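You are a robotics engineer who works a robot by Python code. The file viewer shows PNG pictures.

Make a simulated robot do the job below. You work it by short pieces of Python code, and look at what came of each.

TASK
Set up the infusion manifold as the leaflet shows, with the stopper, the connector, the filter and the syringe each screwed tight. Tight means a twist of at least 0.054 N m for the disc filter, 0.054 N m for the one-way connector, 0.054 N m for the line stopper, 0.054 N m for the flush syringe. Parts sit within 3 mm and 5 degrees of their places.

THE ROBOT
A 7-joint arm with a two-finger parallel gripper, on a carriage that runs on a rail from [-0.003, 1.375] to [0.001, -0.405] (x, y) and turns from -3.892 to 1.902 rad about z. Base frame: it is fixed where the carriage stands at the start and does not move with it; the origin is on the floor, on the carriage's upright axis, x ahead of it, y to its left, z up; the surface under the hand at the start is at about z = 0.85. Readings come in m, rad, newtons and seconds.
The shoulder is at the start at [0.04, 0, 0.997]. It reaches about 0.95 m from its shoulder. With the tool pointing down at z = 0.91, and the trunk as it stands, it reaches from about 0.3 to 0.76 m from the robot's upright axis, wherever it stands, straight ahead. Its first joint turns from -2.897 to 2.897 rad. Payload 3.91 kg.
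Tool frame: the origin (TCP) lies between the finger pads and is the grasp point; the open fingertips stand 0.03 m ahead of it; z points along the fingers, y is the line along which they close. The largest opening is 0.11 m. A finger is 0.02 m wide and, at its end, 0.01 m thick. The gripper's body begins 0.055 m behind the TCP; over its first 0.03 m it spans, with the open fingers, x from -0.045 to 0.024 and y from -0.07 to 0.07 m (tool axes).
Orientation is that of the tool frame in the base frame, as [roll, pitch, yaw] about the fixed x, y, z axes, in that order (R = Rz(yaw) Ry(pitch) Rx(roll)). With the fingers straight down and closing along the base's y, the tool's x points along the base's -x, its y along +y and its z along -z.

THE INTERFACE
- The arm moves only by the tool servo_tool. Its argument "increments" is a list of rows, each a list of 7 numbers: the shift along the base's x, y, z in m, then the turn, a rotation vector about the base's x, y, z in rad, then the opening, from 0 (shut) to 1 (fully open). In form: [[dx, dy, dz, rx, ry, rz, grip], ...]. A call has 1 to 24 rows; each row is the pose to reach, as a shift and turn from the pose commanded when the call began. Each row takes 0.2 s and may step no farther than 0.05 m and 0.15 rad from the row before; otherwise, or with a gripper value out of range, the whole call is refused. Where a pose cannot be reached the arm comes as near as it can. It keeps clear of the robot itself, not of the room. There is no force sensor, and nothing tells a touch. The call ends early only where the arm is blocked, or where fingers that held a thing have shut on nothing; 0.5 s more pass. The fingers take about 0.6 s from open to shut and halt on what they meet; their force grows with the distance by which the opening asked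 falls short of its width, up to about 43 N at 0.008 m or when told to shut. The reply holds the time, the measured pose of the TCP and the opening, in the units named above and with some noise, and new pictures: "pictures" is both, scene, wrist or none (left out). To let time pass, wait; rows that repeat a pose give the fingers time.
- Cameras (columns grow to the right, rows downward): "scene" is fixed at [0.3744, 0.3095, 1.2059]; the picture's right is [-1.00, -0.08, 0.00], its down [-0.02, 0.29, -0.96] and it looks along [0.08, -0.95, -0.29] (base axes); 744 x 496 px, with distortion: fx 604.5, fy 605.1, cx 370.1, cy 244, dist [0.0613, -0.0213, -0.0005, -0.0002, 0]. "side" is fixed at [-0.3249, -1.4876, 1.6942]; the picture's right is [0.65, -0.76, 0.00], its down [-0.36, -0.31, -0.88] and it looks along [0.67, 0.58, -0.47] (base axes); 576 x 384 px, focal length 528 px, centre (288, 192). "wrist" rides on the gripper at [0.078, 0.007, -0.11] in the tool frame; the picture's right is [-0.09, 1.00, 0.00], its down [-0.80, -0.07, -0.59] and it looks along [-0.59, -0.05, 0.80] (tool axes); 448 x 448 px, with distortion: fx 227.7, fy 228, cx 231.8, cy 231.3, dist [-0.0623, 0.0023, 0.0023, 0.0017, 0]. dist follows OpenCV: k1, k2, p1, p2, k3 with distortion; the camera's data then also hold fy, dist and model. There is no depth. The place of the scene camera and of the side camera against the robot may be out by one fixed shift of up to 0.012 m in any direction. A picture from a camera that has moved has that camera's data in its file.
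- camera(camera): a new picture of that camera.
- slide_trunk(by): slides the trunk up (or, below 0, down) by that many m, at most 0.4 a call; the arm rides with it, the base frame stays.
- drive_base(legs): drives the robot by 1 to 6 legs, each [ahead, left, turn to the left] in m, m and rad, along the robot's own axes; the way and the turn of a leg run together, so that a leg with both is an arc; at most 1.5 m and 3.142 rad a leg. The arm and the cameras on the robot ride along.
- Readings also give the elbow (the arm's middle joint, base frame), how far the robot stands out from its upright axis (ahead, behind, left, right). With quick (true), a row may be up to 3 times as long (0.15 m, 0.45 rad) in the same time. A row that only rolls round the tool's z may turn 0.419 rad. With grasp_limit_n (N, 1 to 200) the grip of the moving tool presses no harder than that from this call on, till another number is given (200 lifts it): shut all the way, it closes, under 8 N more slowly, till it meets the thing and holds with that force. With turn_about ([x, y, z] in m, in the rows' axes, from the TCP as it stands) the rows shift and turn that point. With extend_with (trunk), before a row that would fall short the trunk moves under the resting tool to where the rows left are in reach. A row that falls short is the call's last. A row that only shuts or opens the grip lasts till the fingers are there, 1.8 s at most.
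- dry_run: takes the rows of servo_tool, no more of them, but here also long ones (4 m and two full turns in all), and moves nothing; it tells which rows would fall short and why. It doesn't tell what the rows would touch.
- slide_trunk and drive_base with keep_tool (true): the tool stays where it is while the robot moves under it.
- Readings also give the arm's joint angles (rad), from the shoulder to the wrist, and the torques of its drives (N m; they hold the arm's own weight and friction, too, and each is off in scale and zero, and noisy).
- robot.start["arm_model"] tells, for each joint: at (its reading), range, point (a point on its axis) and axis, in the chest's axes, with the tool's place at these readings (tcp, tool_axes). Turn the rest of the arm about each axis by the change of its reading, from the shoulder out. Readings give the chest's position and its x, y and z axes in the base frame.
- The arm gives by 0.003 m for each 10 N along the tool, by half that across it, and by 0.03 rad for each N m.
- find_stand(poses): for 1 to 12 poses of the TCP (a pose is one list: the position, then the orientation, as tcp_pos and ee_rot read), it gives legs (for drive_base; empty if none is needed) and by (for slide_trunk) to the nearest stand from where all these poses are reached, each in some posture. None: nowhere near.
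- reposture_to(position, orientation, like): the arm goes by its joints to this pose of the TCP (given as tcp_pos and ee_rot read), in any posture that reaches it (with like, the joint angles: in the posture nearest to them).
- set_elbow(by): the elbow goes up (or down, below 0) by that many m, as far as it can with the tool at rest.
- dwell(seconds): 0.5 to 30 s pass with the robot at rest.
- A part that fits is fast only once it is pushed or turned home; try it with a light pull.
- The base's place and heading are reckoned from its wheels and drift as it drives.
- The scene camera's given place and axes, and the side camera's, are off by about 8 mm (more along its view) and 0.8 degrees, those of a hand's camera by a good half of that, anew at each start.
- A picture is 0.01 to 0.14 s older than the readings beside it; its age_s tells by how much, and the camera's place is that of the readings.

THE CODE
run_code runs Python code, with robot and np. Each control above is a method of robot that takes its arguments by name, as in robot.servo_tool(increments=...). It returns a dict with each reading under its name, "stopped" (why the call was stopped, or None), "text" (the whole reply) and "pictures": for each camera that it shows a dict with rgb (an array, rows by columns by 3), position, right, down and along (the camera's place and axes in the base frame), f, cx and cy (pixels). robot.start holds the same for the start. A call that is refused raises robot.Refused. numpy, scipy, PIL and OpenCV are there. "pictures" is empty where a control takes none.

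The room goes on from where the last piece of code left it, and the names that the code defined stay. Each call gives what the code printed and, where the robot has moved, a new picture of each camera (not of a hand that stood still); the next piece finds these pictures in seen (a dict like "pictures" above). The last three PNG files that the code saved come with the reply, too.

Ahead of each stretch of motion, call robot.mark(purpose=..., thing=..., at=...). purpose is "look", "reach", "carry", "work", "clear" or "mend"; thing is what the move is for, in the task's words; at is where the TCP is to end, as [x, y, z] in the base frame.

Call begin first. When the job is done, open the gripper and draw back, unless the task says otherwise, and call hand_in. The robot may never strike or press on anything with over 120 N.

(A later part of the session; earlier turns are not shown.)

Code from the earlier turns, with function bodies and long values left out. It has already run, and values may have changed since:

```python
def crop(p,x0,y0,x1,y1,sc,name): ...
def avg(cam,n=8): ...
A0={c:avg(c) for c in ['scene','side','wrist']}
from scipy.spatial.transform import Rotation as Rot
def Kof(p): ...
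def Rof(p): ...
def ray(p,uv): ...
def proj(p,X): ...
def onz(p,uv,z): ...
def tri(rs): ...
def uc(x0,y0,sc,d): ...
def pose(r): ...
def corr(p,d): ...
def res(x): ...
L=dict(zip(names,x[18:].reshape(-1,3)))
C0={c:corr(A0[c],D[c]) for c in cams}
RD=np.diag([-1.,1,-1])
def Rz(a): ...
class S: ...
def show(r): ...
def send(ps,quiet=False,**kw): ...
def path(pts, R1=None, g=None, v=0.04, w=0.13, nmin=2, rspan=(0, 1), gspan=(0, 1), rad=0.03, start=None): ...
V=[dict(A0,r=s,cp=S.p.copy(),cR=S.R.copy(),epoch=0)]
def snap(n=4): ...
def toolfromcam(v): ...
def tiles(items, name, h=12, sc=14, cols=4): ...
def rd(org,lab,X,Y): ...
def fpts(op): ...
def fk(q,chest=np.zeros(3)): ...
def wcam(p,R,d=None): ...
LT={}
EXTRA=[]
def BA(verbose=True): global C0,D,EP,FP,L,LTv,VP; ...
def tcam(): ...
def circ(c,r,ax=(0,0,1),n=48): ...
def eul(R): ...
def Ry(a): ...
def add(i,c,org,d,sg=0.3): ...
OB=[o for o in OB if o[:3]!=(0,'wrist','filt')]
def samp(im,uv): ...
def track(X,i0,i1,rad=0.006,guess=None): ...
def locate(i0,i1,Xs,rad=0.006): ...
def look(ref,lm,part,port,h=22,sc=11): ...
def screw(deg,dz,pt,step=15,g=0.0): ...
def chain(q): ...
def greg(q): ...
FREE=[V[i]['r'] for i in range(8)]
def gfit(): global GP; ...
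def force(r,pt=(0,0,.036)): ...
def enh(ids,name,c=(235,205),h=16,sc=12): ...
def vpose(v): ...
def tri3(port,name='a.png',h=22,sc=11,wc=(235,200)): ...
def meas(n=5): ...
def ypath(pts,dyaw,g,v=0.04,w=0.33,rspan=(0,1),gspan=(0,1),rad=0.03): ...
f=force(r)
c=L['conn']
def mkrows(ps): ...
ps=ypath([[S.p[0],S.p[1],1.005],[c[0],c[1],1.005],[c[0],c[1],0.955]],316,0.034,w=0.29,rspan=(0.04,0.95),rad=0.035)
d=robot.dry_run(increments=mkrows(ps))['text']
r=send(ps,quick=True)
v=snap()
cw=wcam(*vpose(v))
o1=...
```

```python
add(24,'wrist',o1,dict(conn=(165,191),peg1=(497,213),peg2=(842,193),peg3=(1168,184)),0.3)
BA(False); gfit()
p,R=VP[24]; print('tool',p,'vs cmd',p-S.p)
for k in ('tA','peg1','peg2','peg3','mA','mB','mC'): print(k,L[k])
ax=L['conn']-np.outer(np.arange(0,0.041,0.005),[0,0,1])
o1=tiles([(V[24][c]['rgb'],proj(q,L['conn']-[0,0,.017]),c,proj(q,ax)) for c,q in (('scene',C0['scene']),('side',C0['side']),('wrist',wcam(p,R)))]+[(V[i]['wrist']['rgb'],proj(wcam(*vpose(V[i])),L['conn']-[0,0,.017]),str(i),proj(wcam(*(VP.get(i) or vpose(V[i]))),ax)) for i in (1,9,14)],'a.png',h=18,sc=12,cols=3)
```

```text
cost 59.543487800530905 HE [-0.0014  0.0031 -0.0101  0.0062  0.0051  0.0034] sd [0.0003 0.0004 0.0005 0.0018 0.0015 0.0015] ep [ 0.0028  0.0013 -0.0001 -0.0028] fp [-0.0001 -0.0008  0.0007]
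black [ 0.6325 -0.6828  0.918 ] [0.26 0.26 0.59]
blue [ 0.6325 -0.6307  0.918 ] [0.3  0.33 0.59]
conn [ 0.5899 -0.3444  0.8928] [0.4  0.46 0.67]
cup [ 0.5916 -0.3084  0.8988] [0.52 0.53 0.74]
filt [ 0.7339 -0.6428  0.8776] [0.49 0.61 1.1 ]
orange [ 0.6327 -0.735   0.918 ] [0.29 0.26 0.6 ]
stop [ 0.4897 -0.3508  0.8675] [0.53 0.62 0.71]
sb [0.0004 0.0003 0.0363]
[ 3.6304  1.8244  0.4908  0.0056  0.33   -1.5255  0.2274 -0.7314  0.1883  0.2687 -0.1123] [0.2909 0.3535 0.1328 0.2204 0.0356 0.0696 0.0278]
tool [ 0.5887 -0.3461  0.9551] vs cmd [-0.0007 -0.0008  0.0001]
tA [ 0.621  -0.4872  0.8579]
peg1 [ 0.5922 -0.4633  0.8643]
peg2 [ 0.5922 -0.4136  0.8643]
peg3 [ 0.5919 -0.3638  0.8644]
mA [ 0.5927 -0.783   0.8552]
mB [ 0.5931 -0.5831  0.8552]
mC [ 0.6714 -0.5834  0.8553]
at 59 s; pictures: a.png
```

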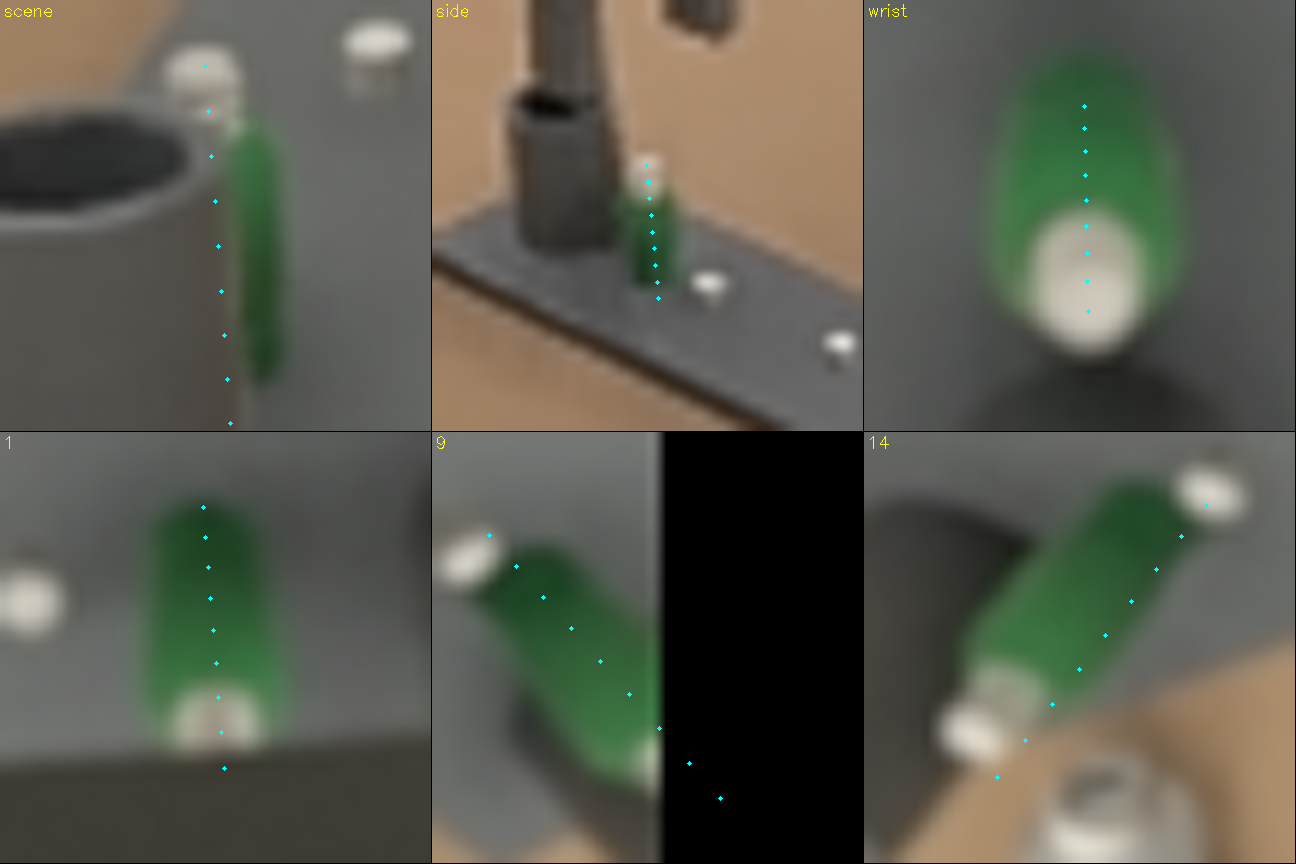

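```python
r=send(path([[0.5905,-0.3436,0.93],[0.5905,-0.3436,0.898]],g=0.028,v=0.025))
v=snap(); p,R=locate(24,25,[L['conn'],L['peg2'],L['peg3'],L['cup']+[0,-0.013,0]],rad=0.005); print(R.T@(L['conn']-p),force(r))
o1=tri3('conn',wc=(235,205))
```

```text
t 59.7 stop None p [ 0.5887 -0.3458  0.8992] dp mm [-1.8 -2.2  1.2] dR [-0.001   0.0066  0.0008] open 0.028
   q [-0.168, 0.777, -0.075, 1.674, 0.079, 0.702, -1.524] tau [0.38, -25.05, -0.34, -6.67, 0.19, 0.25, -0.13] chest [0.0013, -0.404, 1.1109]
view 25
ncc [np.float64(0.978), np.float64(0.99), np.float64(0.972), np.float64(0.966)]
res px [-0.12 -0.04  0.09 -0.11  0.06  0.27 -0.02 -0.1 ] tool [ 0.589  -0.3449  0.8979] vs cmd [-1.51 -1.28 -0.09] [-0.001   0.0071 -0.0019]
[-0.0005 -0.001   0.0051] [ 0.038  0.004  0.823 -0.015]
at 60 s; pictures: scene, wrist, side, a.png
```

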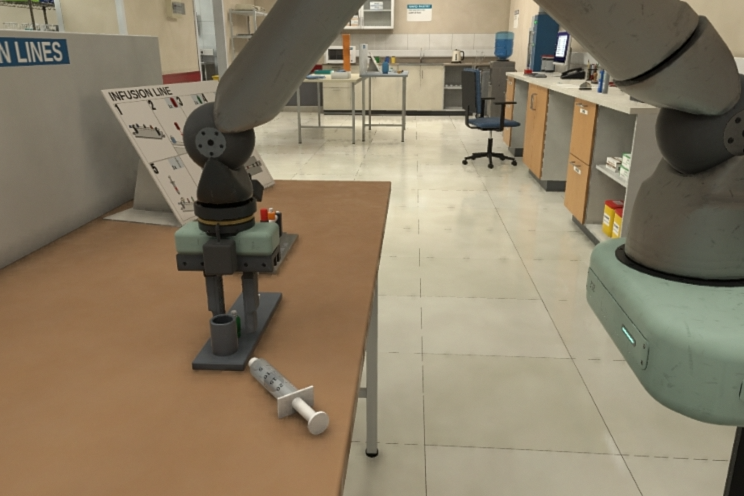

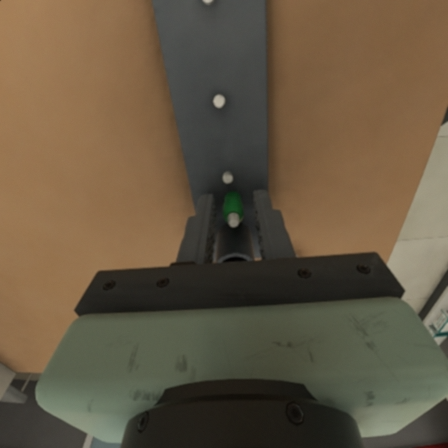

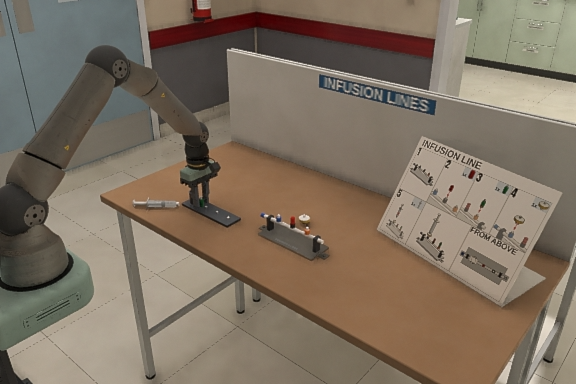

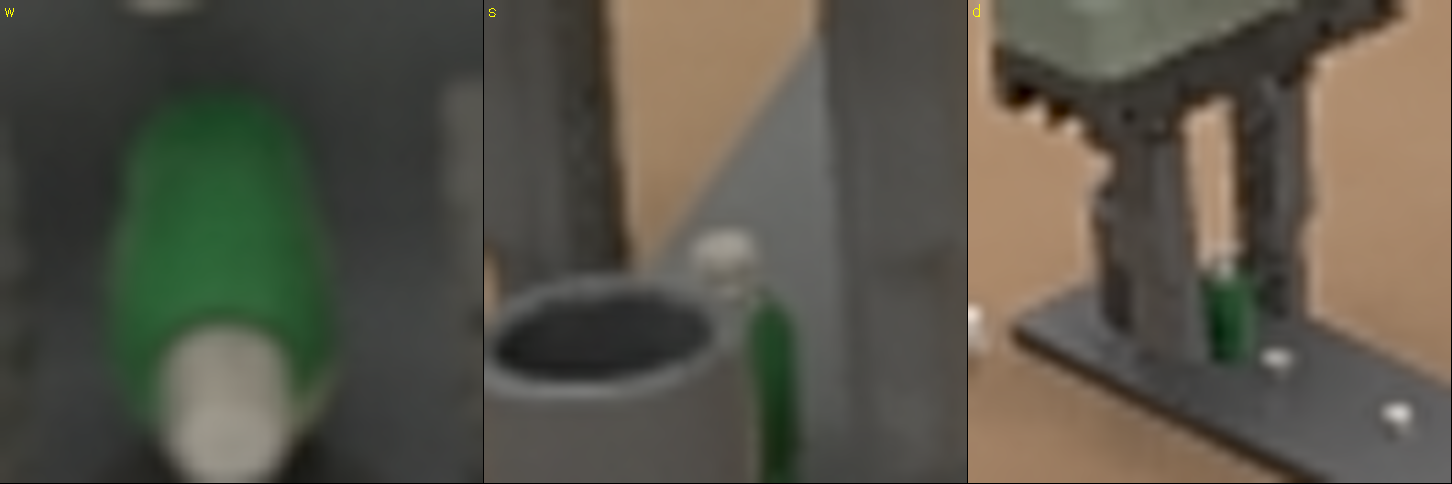

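```python
FREE.append(r)
q=S.p+[0.001,0.0004,0]
r=send([(q,S.R,0.024),(q,S.R,0.0)],grasp_limit_n=12); v=snap()
tg=L['orange']+[0.0004,0.0009,0.040+0.020]
robot.mark(purpose='carry',thing='one-way connector',at=list(map(float,tg-[0,0,0.022])))
ps=ypath([[S.p[0],S.p[1],1.005],[tg[0],tg[1],1.005],tg],40,0.0,w=0.13,rspan=(0.15,0.9),rad=0.05)
d=robot.dry_run(increments=mkrows(ps))['text']; print(len(ps),d); assert 'every row' in d and 0.011<r['opening']<0.016
r=send(ps); FREE.append(r)
v=snap(); p,R=vpose(v); cw=wcam(p,R)
o1=tiles([(v['wrist']['rgb'],proj(cw,L[k]),k) for k in ['orange','filt','mA','mD']]+[(v['wrist']['rgb'],proj(tcam(),[0,0,.0051]),'ct'),(V[26]['wrist']['rgb'],proj(tcam(),[0,0,.0051]),'ct0'),(v['scene']['rgb'],proj(C0['scene'],p+R@[0,0,.024]),'s',proj(C0['scene'],p+np.array([[0,0,.0051],[0,0,.04]])@R.T)),(v['side']['rgb'],proj(C0['side'],p+R@[0,0,.04]),'d')],'a.png',h=14,sc=12)
```

```text
t 61.3 stop None p [ 0.589  -0.3443  0.9004] dp mm [-2.5 -1.1  2.4] dR [-0.001   0.0066  0.0008] open 0.0134
   q [-0.168, 0.778, -0.073, 1.667, 0.079, 0.705, -1.522] tau [-0.13, -24.57, -0.3, -6.77, 0.14, 0.32, -0.08] chest [0.0013, -0.404, 1.1109]
view 26
14 every row is in reach
t 64.7 stop None p [ 0.6318 -0.7349  0.9789] dp mm [-1.3 -0.8  0.9] dR [-0.0017  0.002   0.0027] open 0.0134
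   q [0.524, 0.962, 0.04, 1.031, -0.037, 1.15, -2.763] tau [-0.18, -29.68, 0.39, -8.31, 0.17, 0.17, -0.07] chest [0.0009, -0.4029, 1.111]
view 27
at 65 s; pictures: scene, wrist, side, a.png
```

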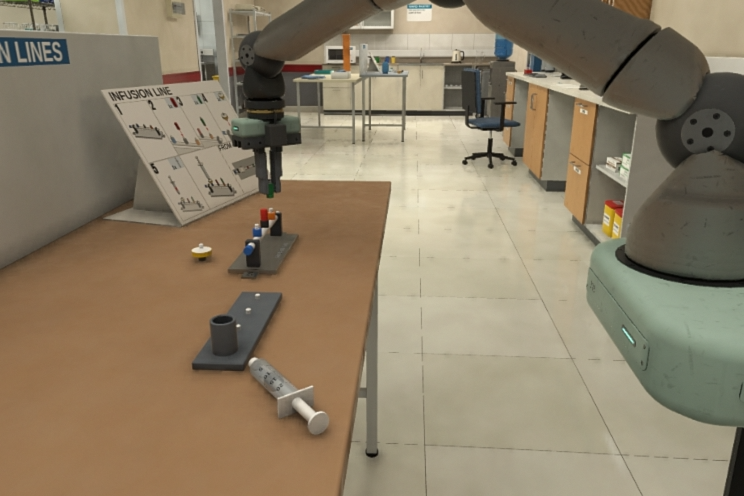

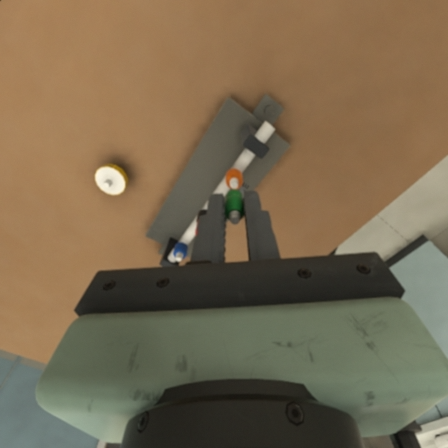

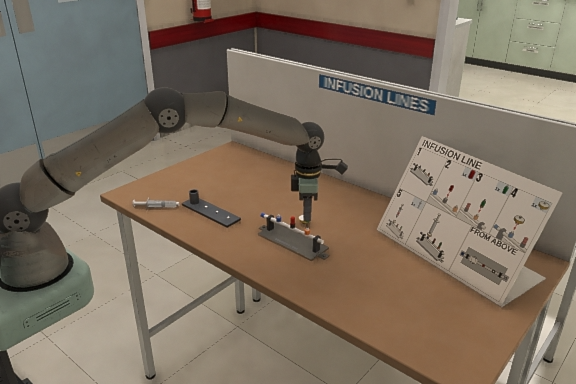

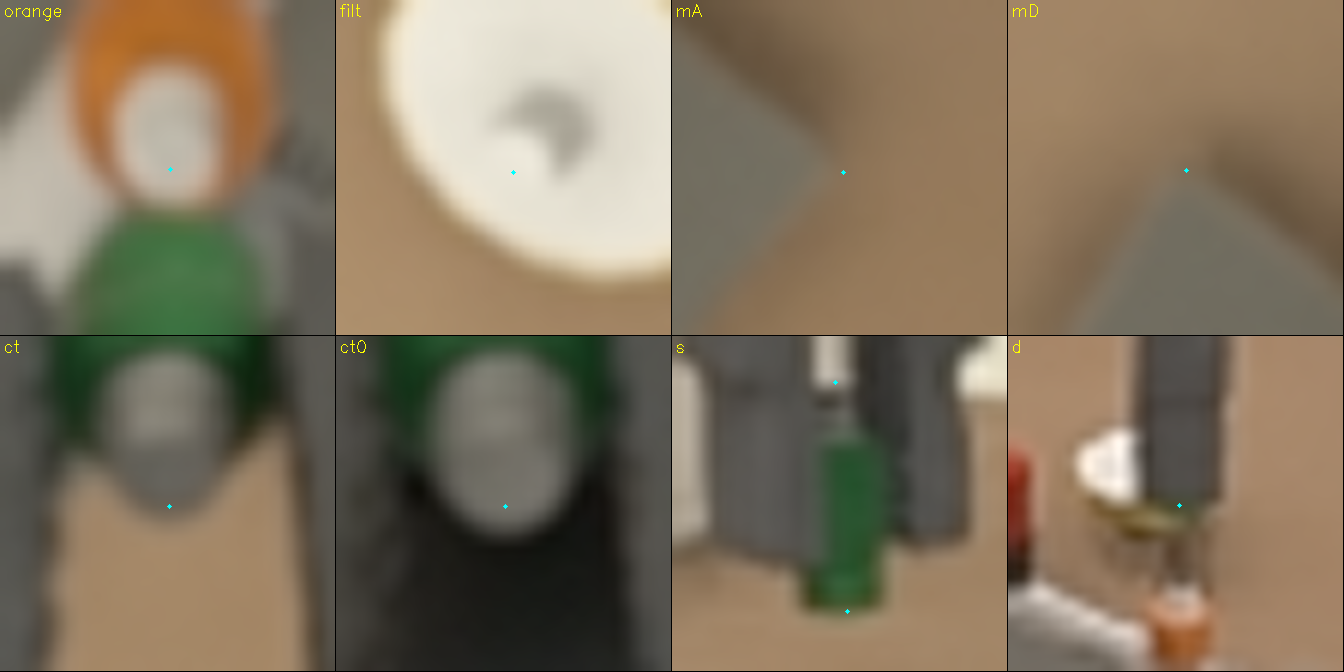

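```python
add(27,'wrist',o1,dict(orange=(169,162),filt=(517,166)),0.3)
add(27,'wrist',o1,dict(mA=(839,163),mD=(1177,152)),0.5)
ct=rd(o1,'ct',168,477); cbe=rd(o1,'orange',168,213); print(ct,cbe)
for z in (0.0051,0.006,0.007): print(onz(tcam(),ct,z),onz(tcam(),cbe,z+0.035))
print('v25',onz(tcam(),(233.3,223.3),.0051),onz(tcam(),(232.3,190.7),.0401))
LT['cb']=(np.array([0.0,0,0.040]),np.array([.001,.0004,.0007]))
OB.append((27,'scene','cb',rd(o1,'s',842,602),0.3))
OB.append((27,'wrist','cb',tuple(proj(tcam(),onz(tcam(),cbe,.04)-[0.006,0,0])),0.3))
BA(False)
p,R=VP[27]; sb=p+R@LTv['cb']; print('tool',p,p-S.p,'port-sb',L['orange']-sb)
o2=tiles([(V[i]['wrist']['rgb'],(235,208),str(i),[]) for i in (25,26,27)],'a.png',h=26,sc=9,cols=3)
```

```text
(234.54166666666666, 220.29166666666666) (233.54166666666666, 189.29166666666666)
[0.0019 0.0001 0.0051] [0.0071 0.0002 0.0401]
[0.0013 0.0001 0.006 ] [0.0067 0.0002 0.041 ]
[0.0006 0.     0.007 ] [0.0062 0.0002 0.042 ]
v25 [-0.0004 -0.0009  0.0051] [ 0.006  -0.0008  0.0401]
code9:58: RuntimeWarning: invalid value encountered in sqrt
  sd=np.sqrt(np.diag(np.linalg.inv(so.jac.T@so.jac)))
cost 61.83701751323367 HE [-0.0014  0.003  -0.0099  0.006   0.005   0.0033] sd [0.0003 0.0004 0.0005 0.0017 0.0015 0.0014] ep [ 0.0028  0.0015 -0.0002 -0.003 ] fp [-0.0001 -0.0007  0.0006]
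black [ 0.6326 -0.6828  0.9177] [0.23 0.24 0.51]
blue [ 0.6326 -0.6306  0.9177] [0.28 0.31 0.52]
conn [ 0.5899 -0.3443  0.8925] [0.4  0.45 0.65]
cup [ 0.5916 -0.3083  0.8985] [0.51 0.52 0.71]
filt [ 0.7339 -0.6428  0.8771] [0.43 0.6  0.98]
orange [ 0.6328 -0.735   0.9176] [0.25 0.24 0.52]
stop [ 0.4897 -0.3507  0.8672] [0.53 0.61 0.69]
cb [0.0012 0.0001 0.0398]
sb [0.0003 0.0003 0.0365]
tool [ 0.6323 -0.7343  0.9788] [-0.0008 -0.0002  0.0008] port-sb [-0.0002  0.0004 -0.0214]
at 65 s; pictures: a.png
```

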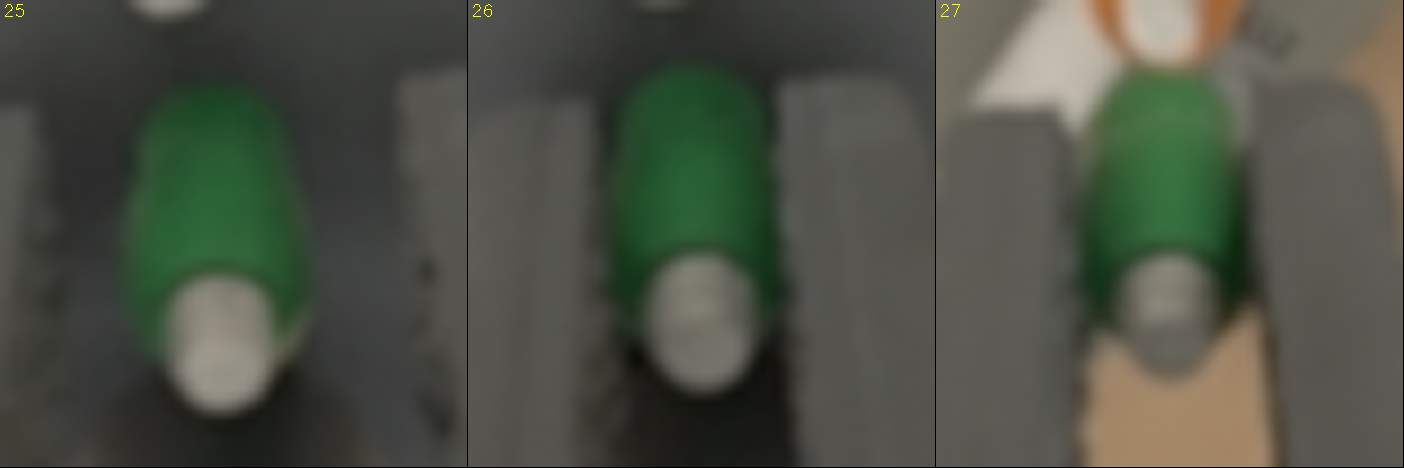

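```python
EXTRA.append(lambda Ld:(Ld['mD']-(Ld['mA']+Ld['mC']-Ld['mB']))/0.0005)
r=send(path([S.p+[-0.0002,0.0004,-0.0185]],v=0.012))
v=snap(); p,R=locate(27,28,[L[k] for k in('filt','mA','mC','mD')]+[np.array([0.6328,-0.782,0.897])]); e=L['orange']-(p+R@LTv['cb']); print('port-cb',e)
assert np.abs(e[:2]).max()<0.0012
robot.mark(purpose='work',thing='one-way connector',at=list(map(float,S.p-[0,0,0.01])))
r=send(path([S.p+e+[0,0,-0.0022-0.002]],v=0.004)); print(force(r))
v=snap(); p,R=locate(28,29,[L[k] for k in('filt','mA','mC','mD')]+[np.array([0.6328,-0.782,0.897])]); print('port-cb',L['orange']-(p+R@LTv['cb'])); o1=tri3('orange')
```

```text
t 65.6 stop None p [ 0.6321 -0.7354  0.9595] dp mm [-0.8 -1.7  0. ] dR [-0.0017  0.002   0.0027] open 0.0134
   q [0.524, 0.986, 0.042, 1.04, -0.04, 1.117, -2.761] tau [0.4, -29.46, 0.67, -8.2, 0.14, 0.19, -0.13] chest [0.0007, -0.4029, 1.111]
view 28
ncc [np.float64(0.993), np.float64(0.971), np.float64(0.989), np.float64(0.994), np.float64(0.99)]
res px [-0.12 -0.07  0.12 -0.26  0.01  0.05  0.13  0.19 -0.18  0.01] tool [ 0.6327 -0.7337  0.9595] vs cmd [-0.12 -0.08  0.03] [-0.0016 -0.0016  0.0021]
port-cb [-0.0007 -0.0001 -0.0021]
t 66.5 stop None p [ 0.6309 -0.7345  0.9582] dp mm [-1.2 -0.7  5. ] dR [-0.0004  0.0005  0.0027] open 0.0134
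   q [0.525, 0.99, 0.042, 1.044, -0.04, 1.11, -2.761] tau [0.23, -25.26, 0.87, -6.65, 0.25, 0.04, -0.17] chest [0.0004, -0.4028, 1.1111]
[ 0.977 -0.026 -5.856 -0.057]
view 29
ncc [np.float64(0.992), np.float64(0.969), np.float64(0.997), np.float64(0.994), np.float64(0.995)]
res px [-0.08 -0.05 -0.03 -0.13  0.07  0.01 -0.02 -0.02  0.05  0.14] tool [ 0.6322 -0.7342  0.9565] vs cmd [ 0.08 -0.37  3.29] [-0.001  -0.0006  0.0017]
port-cb [-0.0002  0.0003  0.0009]
at 67 s; pictures: scene, wrist, side, a.png
```

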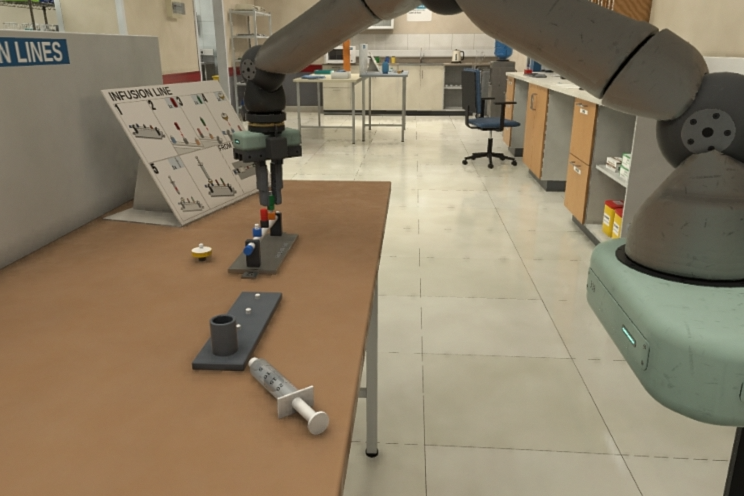

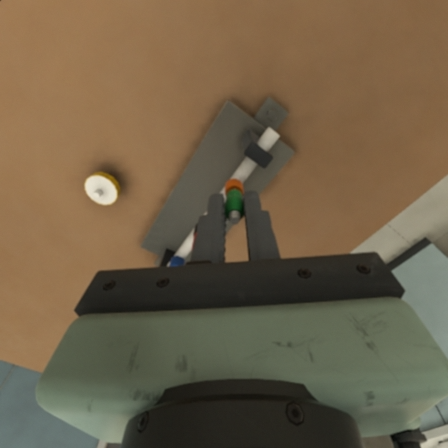

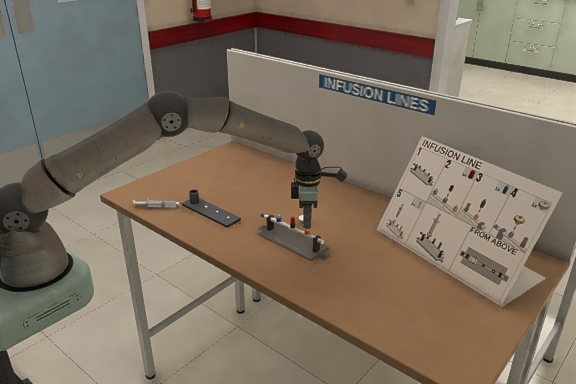

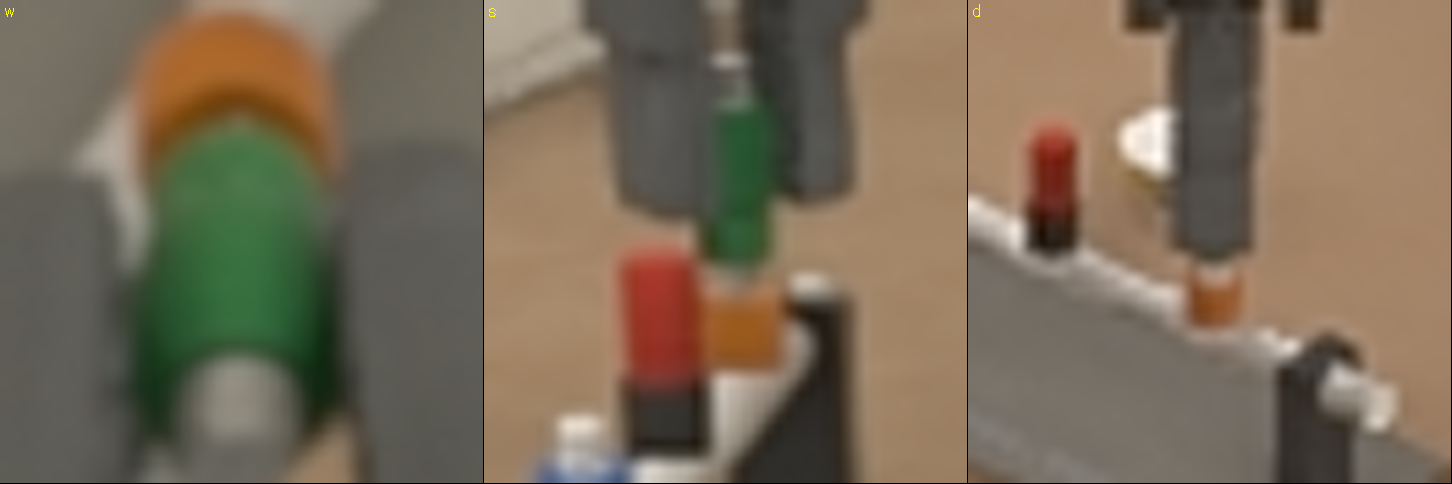

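```python
JA="joints allow a turn about the tool's z of"
pt=np.array([0.0012,0.0,0.040])
r=send(screw(120,-0.0007,pt)); f=force(r); print(f)
assert f[2]>-9 and not r['stopped']
r=send(screw(210,-0.0017,pt)); print(force(r),r.get(JA))
v=snap(); o1=tri3('orange')
```

```text
t 68.5 stop None p [ 0.6322 -0.7359  0.9566] dp mm [-1.9 -1.4  4.1] dR [-0.0004 -0.0001  0.0081] open 0.0134
   q [0.33, 1.026, -0.37, 1.031, 0.346, 1.141, -0.866] tau [-0.44, -24.76, -1.59, -7.19, 0.47, -0.07, -0.12] chest [0.0001, -0.4029, 1.112]
[ 2.006 -0.062 -6.425 -0.006]
t 71.8 stop None p [ 0.6308 -0.7355  0.9544] dp mm [-1.  -1.2  3.6] dR [-0.0006 -0.003   0.0001] open 0.0134
   q [0.086, 1.194, -0.983, 1.052, 0.934, 1.299, 2.55] tau [-0.16, -23.92, -4.85, -3.83, 0.26, 0.31, -0.09] chest [0.0001, -0.4029, 1.1124]
[ 0.022  0.315 -7.2    0.024] [0.524, -6.283]
view 30
at 72 s; pictures: scene, wrist, side, a.png
```

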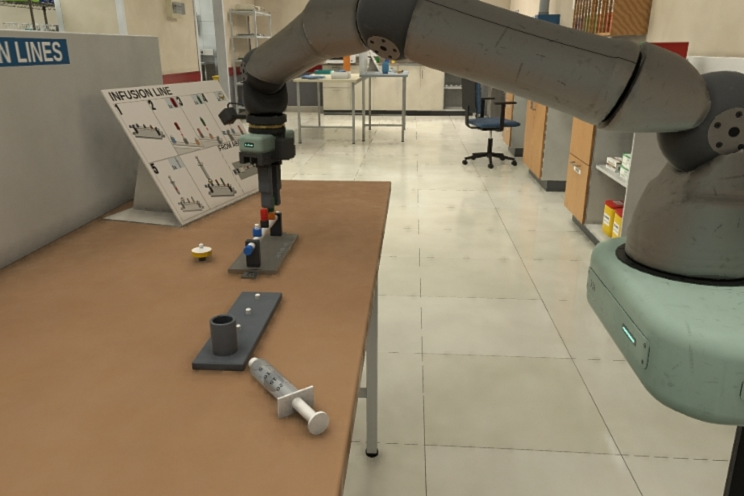

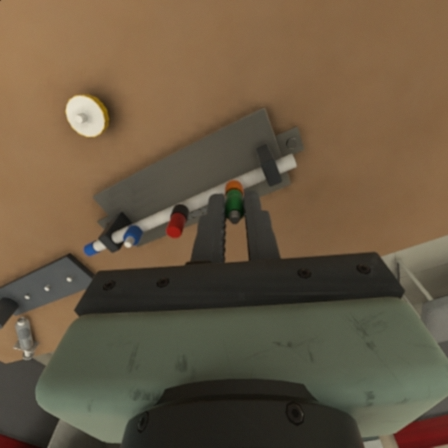

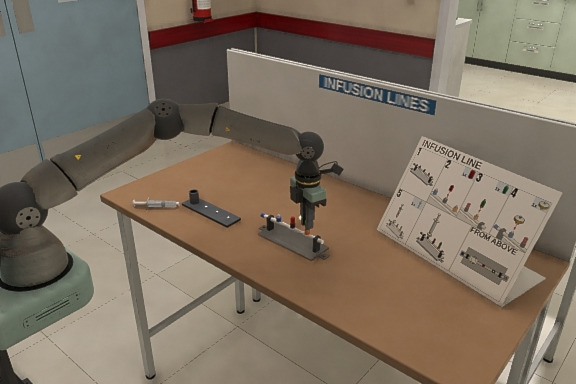

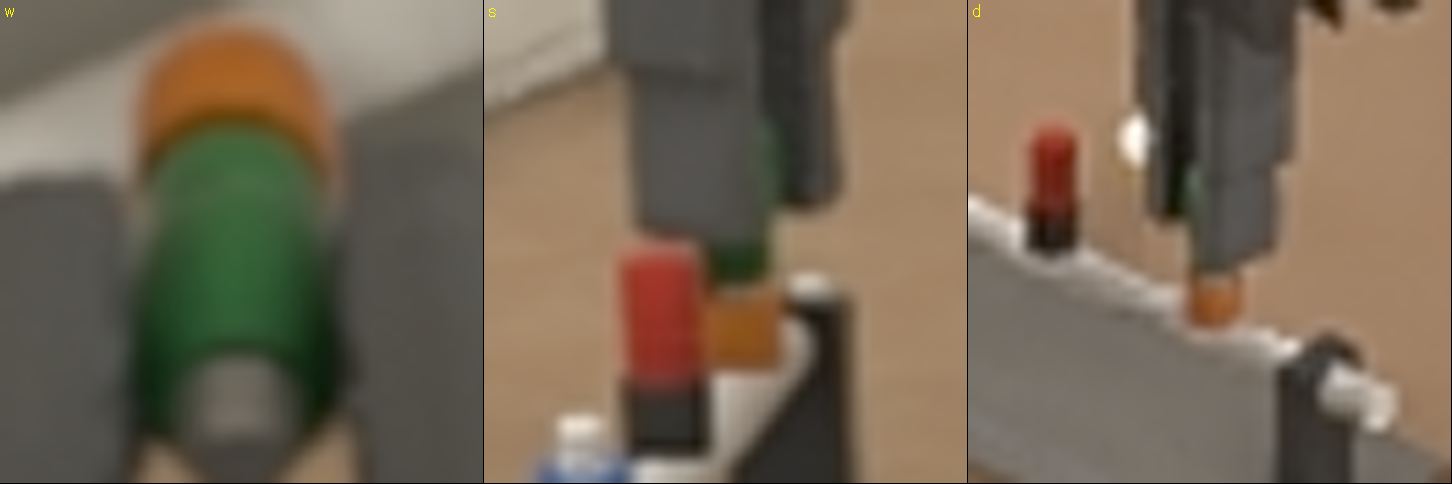

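```python
q=S.p+[0.0002,-0.0002,0.0026]
r=send([(q,S.R,0.0),(q,S.R,0.024)],quiet=True); FREE.append(r)
r=send(screw(-330,0,pt,step=22,g=0.024)); FREE.append(r); gfit()
v=snap(); p,R=locate(29,31,[L[k] for k in('filt','mA','mC','mD')]+[np.array([0.6328,-0.782,0.897])]); e=R.T@(L['orange']-p); print(e)
assert abs(e[1])<0.0012
q=S.p+R@[0,e[1],0]; pt=np.array([e[0],0,0.04])
r=send([(q,S.R,0.021),(q,S.R,0.0)],grasp_limit_n=20); print(force(r))
r=send(screw(180,-0.0014,pt)); print(510,force(r)); v=snap()
tot=510
for k in range(4):
    r=send(screw(25,-0.00018,pt,step=9),quiet=True); f=force(r); tot+=25; print(tot,'F,T',f,r['tcp_pos'],r['opening'],r.get(JA)); v=snap()
    if f[3]>0.1 or r['stopped']: break
ids=range(30,len(V))
o1=tiles([(V[i]['wrist']['rgb'],(235,205),str(i),[]) for i in ids],'a.png',h=26,sc=6)
o1=tiles([(V[i]['scene']['rgb'],proj(C0['scene'],L['orange']),str(i),[]) for i in ids],'b.png',h=13,sc=12)
```

```text
t 75.9 stop None p [ 0.6317 -0.7344  0.955 ] dp mm [-0.6 -0.4  1.6] dR [-0.0049 -0.002   0.0027] open 0.0246
   q [0.52, 0.99, 0.033, 1.054, -0.035, 1.094, -2.765] tau [-0.02, -28.63, 0.13, -8.63, 0.24, 0.35, -0.08] chest [0.0006, -0.403, 1.1125]
[ 3.7172  1.8129  0.4707  0.0097  0.2718 -1.535   0.1962 -0.8139  0.1933  0.2652 -0.1094] [0.2931 0.4245 0.1398 0.2081 0.0351 0.0684 0.0278]
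view 31
ncc [np.float64(0.992), np.float64(0.985), np.float64(0.984), np.float64(0.996), np.float64(0.987)]
res px [ 0.14  0.24  0.14  0.23 -0.18 -0.25  0.07 -0.12 -0.2  -0.09] tool [ 0.6322 -0.7339  0.9535] vs cmd [-0.11  0.13  0.14] [-0.0044  0.0002  0.0012]
[0.0011 0.0002 0.0359]
t 77.0 stop None p [ 0.6317 -0.7339  0.9539] dp mm [-0.5  0.2  0.5] dR [-0.0049 -0.002   0.0027] open 0.0133
   q [0.52, 0.988, 0.033, 1.058, -0.035, 1.091, -2.766] tau [0.44, -29.04, 0.43, -8.32, 0.17, 0.2, -0.13] chest [0.0005, -0.4031, 1.1125]
[ 0.113 -0.159 -0.172 -0.019]
t 79.8 stop None p [ 0.6316 -0.7359  0.9528] dp mm [-2.  -0.1  0.8] dR [0.0077 0.0018 0.0031] open 0.0133
   q [0.241, 1.073, -0.581, 1.028, 0.553, 1.183, 0.089] tau [0.34, -29.11, -4.01, -7.73, 0.19, 0.02, -0.09] chest [0.0005, -0.403, 1.1119]
510 [ 0.801 -0.625 -0.229  0.015]
view 32
535 F,T [ 3.054 -0.297 -0.263  0.078] [0.6312, -0.7362, 0.9525] 0.0133 [2.618, -4.014]
view 33
560 F,T [1.812 0.429 0.397 0.108] [0.6313, -0.7387, 0.9532] 0.0133 [2.269, -4.538]
view 34
at 82 s; pictures: scene, wrist, side, a.png, b.png
```

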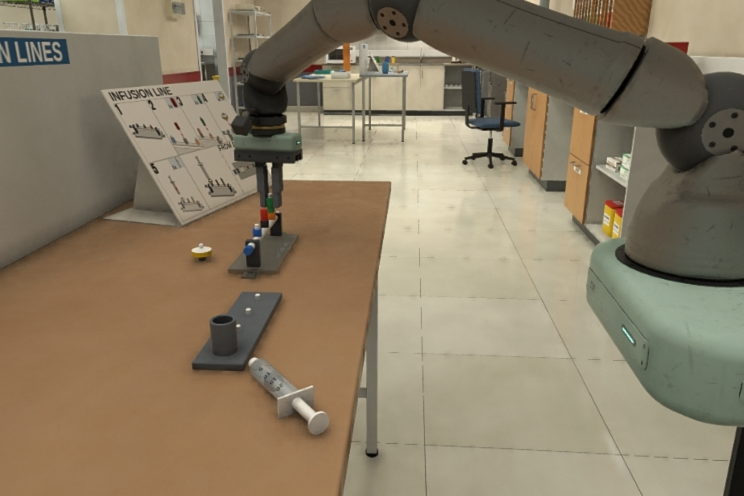

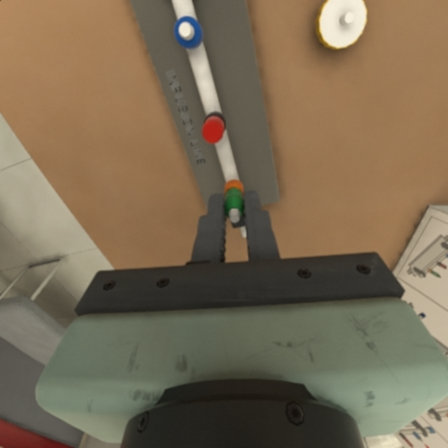

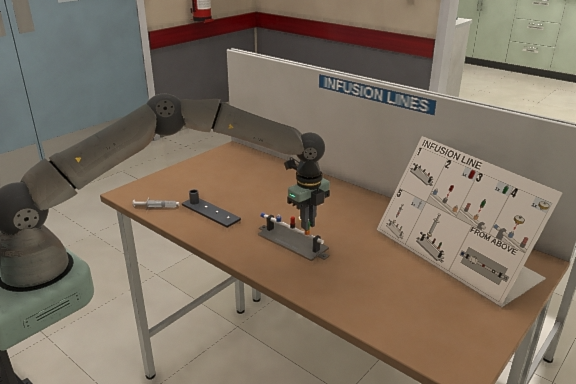

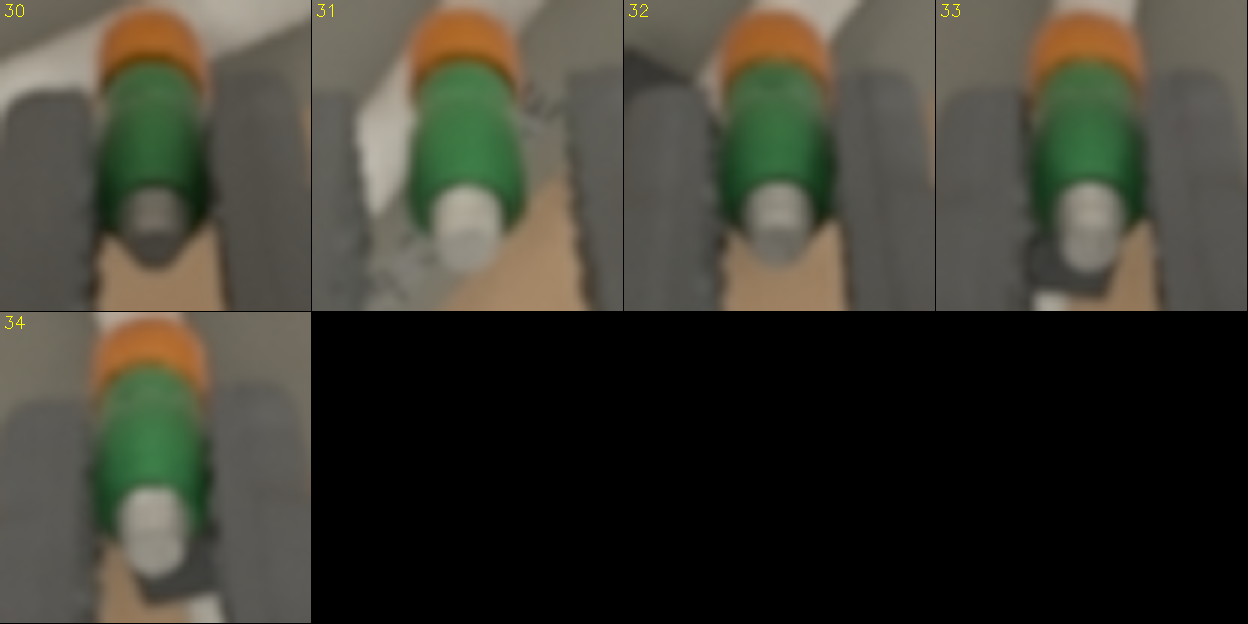

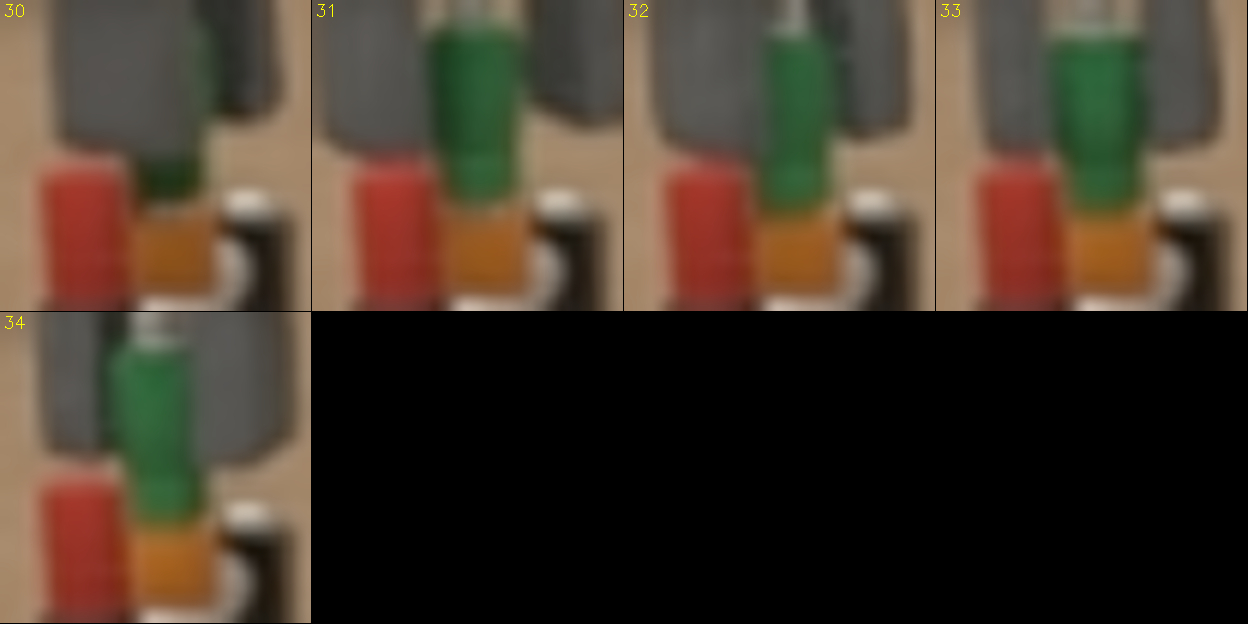

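```python
r=send(screw(15,0,pt,step=8)); print(force(r))
r=send([(S.p+[0,0,0.002],S.R,0.0)]); print('pull',force(r))
print('yaw',Rot.from_matrix(S.R@RD.T).as_rotvec(degrees=True))
c=L['filt']
for lean in (0,2,4,6,8):
    R=Rz(-19)@Ry(-lean)@RD; g=np.array([c[0],c[1],0.857])-R[:,2]*0.03
    ps=path([S.p+[0,0,0.045],g+[-0.03,0,0.1],g+[0,0,0.04],g],R1=R,g=0.05)
    print(lean,len(ps),robot.dry_run(increments=mkrows(ps))['text'])
ax=c-np.outer(np.arange(0,0.031,0.005),[0,0,1])
o1=tiles([(A0['scene']['rgb'],proj(C0['scene'],c-[0,0,.014]),'s',proj(C0['scene'],ax)),(A0['side']['rgb'],proj(C0['side'],c-[0,0,.014]),'d',proj(C0['side'],ax)),(V[4]['wrist']['rgb'],proj(wcam(*VP[4]),c-[0,0,.014]),'w',proj(wcam(*VP[4]),ax))],'a.png',h=16,sc=15,cols=3)
```

```text
t 82.4 stop None p [ 0.6315 -0.7371  0.9521] dp mm [-0.9 -1.2  0.5] dR [0.0033 0.0024 0.0045] open 0.0133
   q [0.161, 1.127, -0.785, 1.035, 0.744, 1.237, 1.136] tau [-0.02, -28.67, -5.04, -7.71, 0.67, -0.14, 0.01] chest [0.001, -0.4041, 1.1113]
[ 2.533 -0.31  -0.74   0.123]
t 82.7 stop None p [ 0.6315 -0.7371  0.9521] dp mm [-0.9 -1.2 -1.5] dR [0.0033 0.0024 0.0045] open 0.0133
   q [0.159, 1.127, -0.785, 1.037, 0.744, 1.237, 1.138] tau [-0.93, -32.36, -5.54, -8.22, 0.58, 0.04, 0.01] chest [0.0012, -0.4042, 1.1112]
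pull [1.888 0.711 4.502 0.111]
yaw [  -0.   -0. -115.]
0 15 every row is in reach
2 15 every row is in reach
4 15 every row is in reach
6 15 every row is in reach
8 15 every row is in reach
at 83 s; pictures: scene, wrist, side, a.png
```

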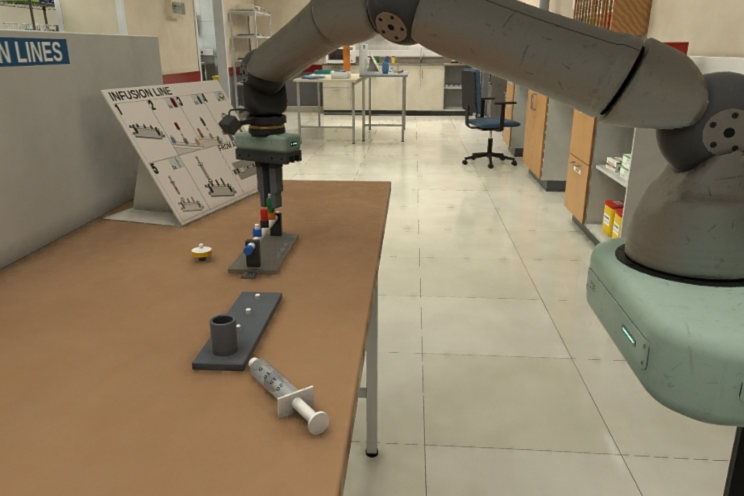

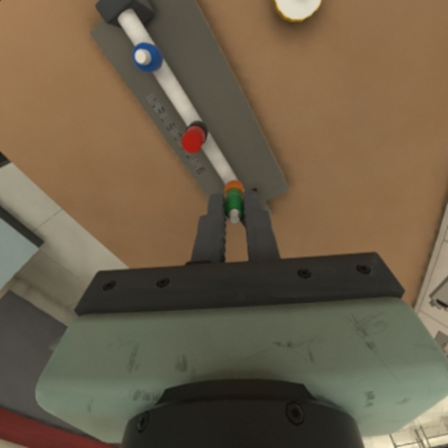

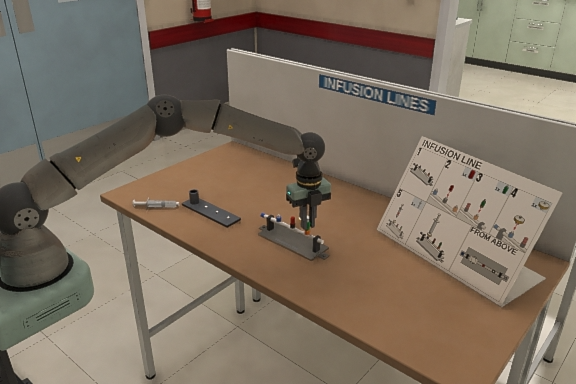

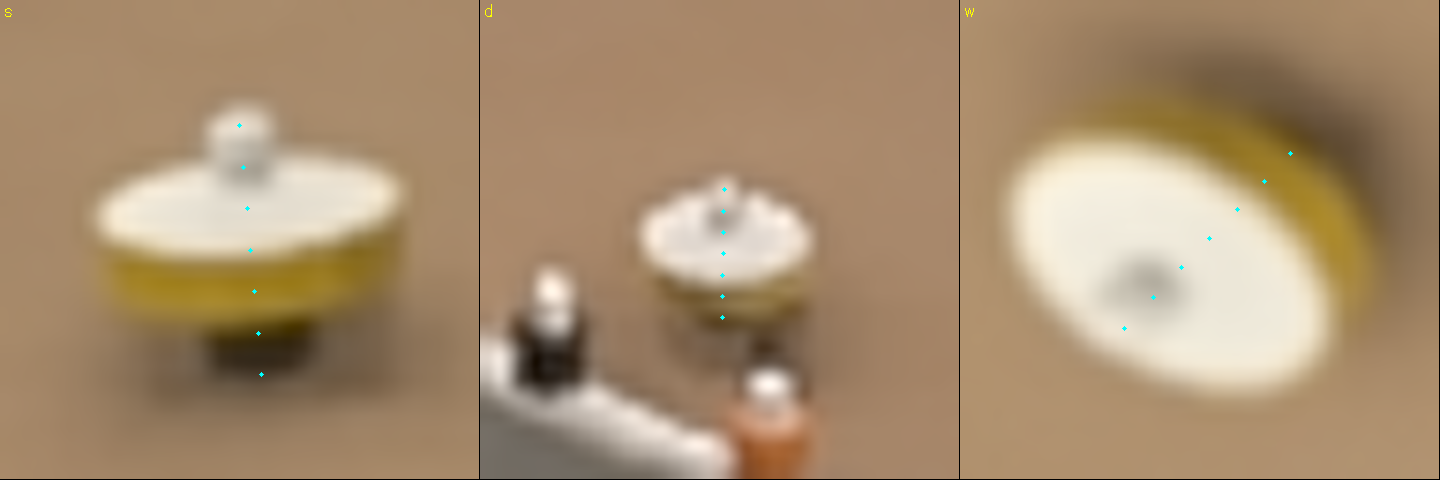

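```python
robot.mark(purpose='clear',thing='one-way connector',at=list(map(float,S.p+[0,0,0.04])))
r=send([(S.p,S.R,0.03)],quiet=True); FREE.append(r)
c=L['filt']; robot.mark(purpose='reach',thing='disc filter',at=[float(c[0]),float(c[1]),0.887])
g=np.array([c[0]+0.0004,c[1]+0.0004,0.925])
ps=path([S.p+[0,0,0.055],g+[-0.012,-0.005,0.045],g],R1=RD,g=0.056,rspan=(0.05,0.95),gspan=(0.2,0.9),rad=0.025)
d=robot.dry_run(increments=mkrows(ps))['text']; print(len(ps),d); assert 'every row' in d
r=send(ps); FREE.append(r)
v=snap(); p,R=vpose(v); cw=wcam(p,R)
o1=tiles([(v['wrist']['rgb'],proj(cw,L[k]),k) for k in ['filt','blue','mA','mB','mC','mD']],'a.png',h=20,sc=11,cols=3)
```

```text
18 every row is in reach
t 87.4 stop None p [ 0.7339 -0.6423  0.9242] dp mm [-0.4  0.1 -0.8] dR [0.0006 0.     0.0016] open 0.0563
   q [0.218, 1.3, -0.417, 0.55, 0.412, 1.337, -0.445] tau [0.03, -31.78, -1.85, -7.87, 0.27, 0.19, -0.09] chest [0.001, -0.4041, 1.1113]
view 35
at 87 s; pictures: scene, wrist, side, a.png
```

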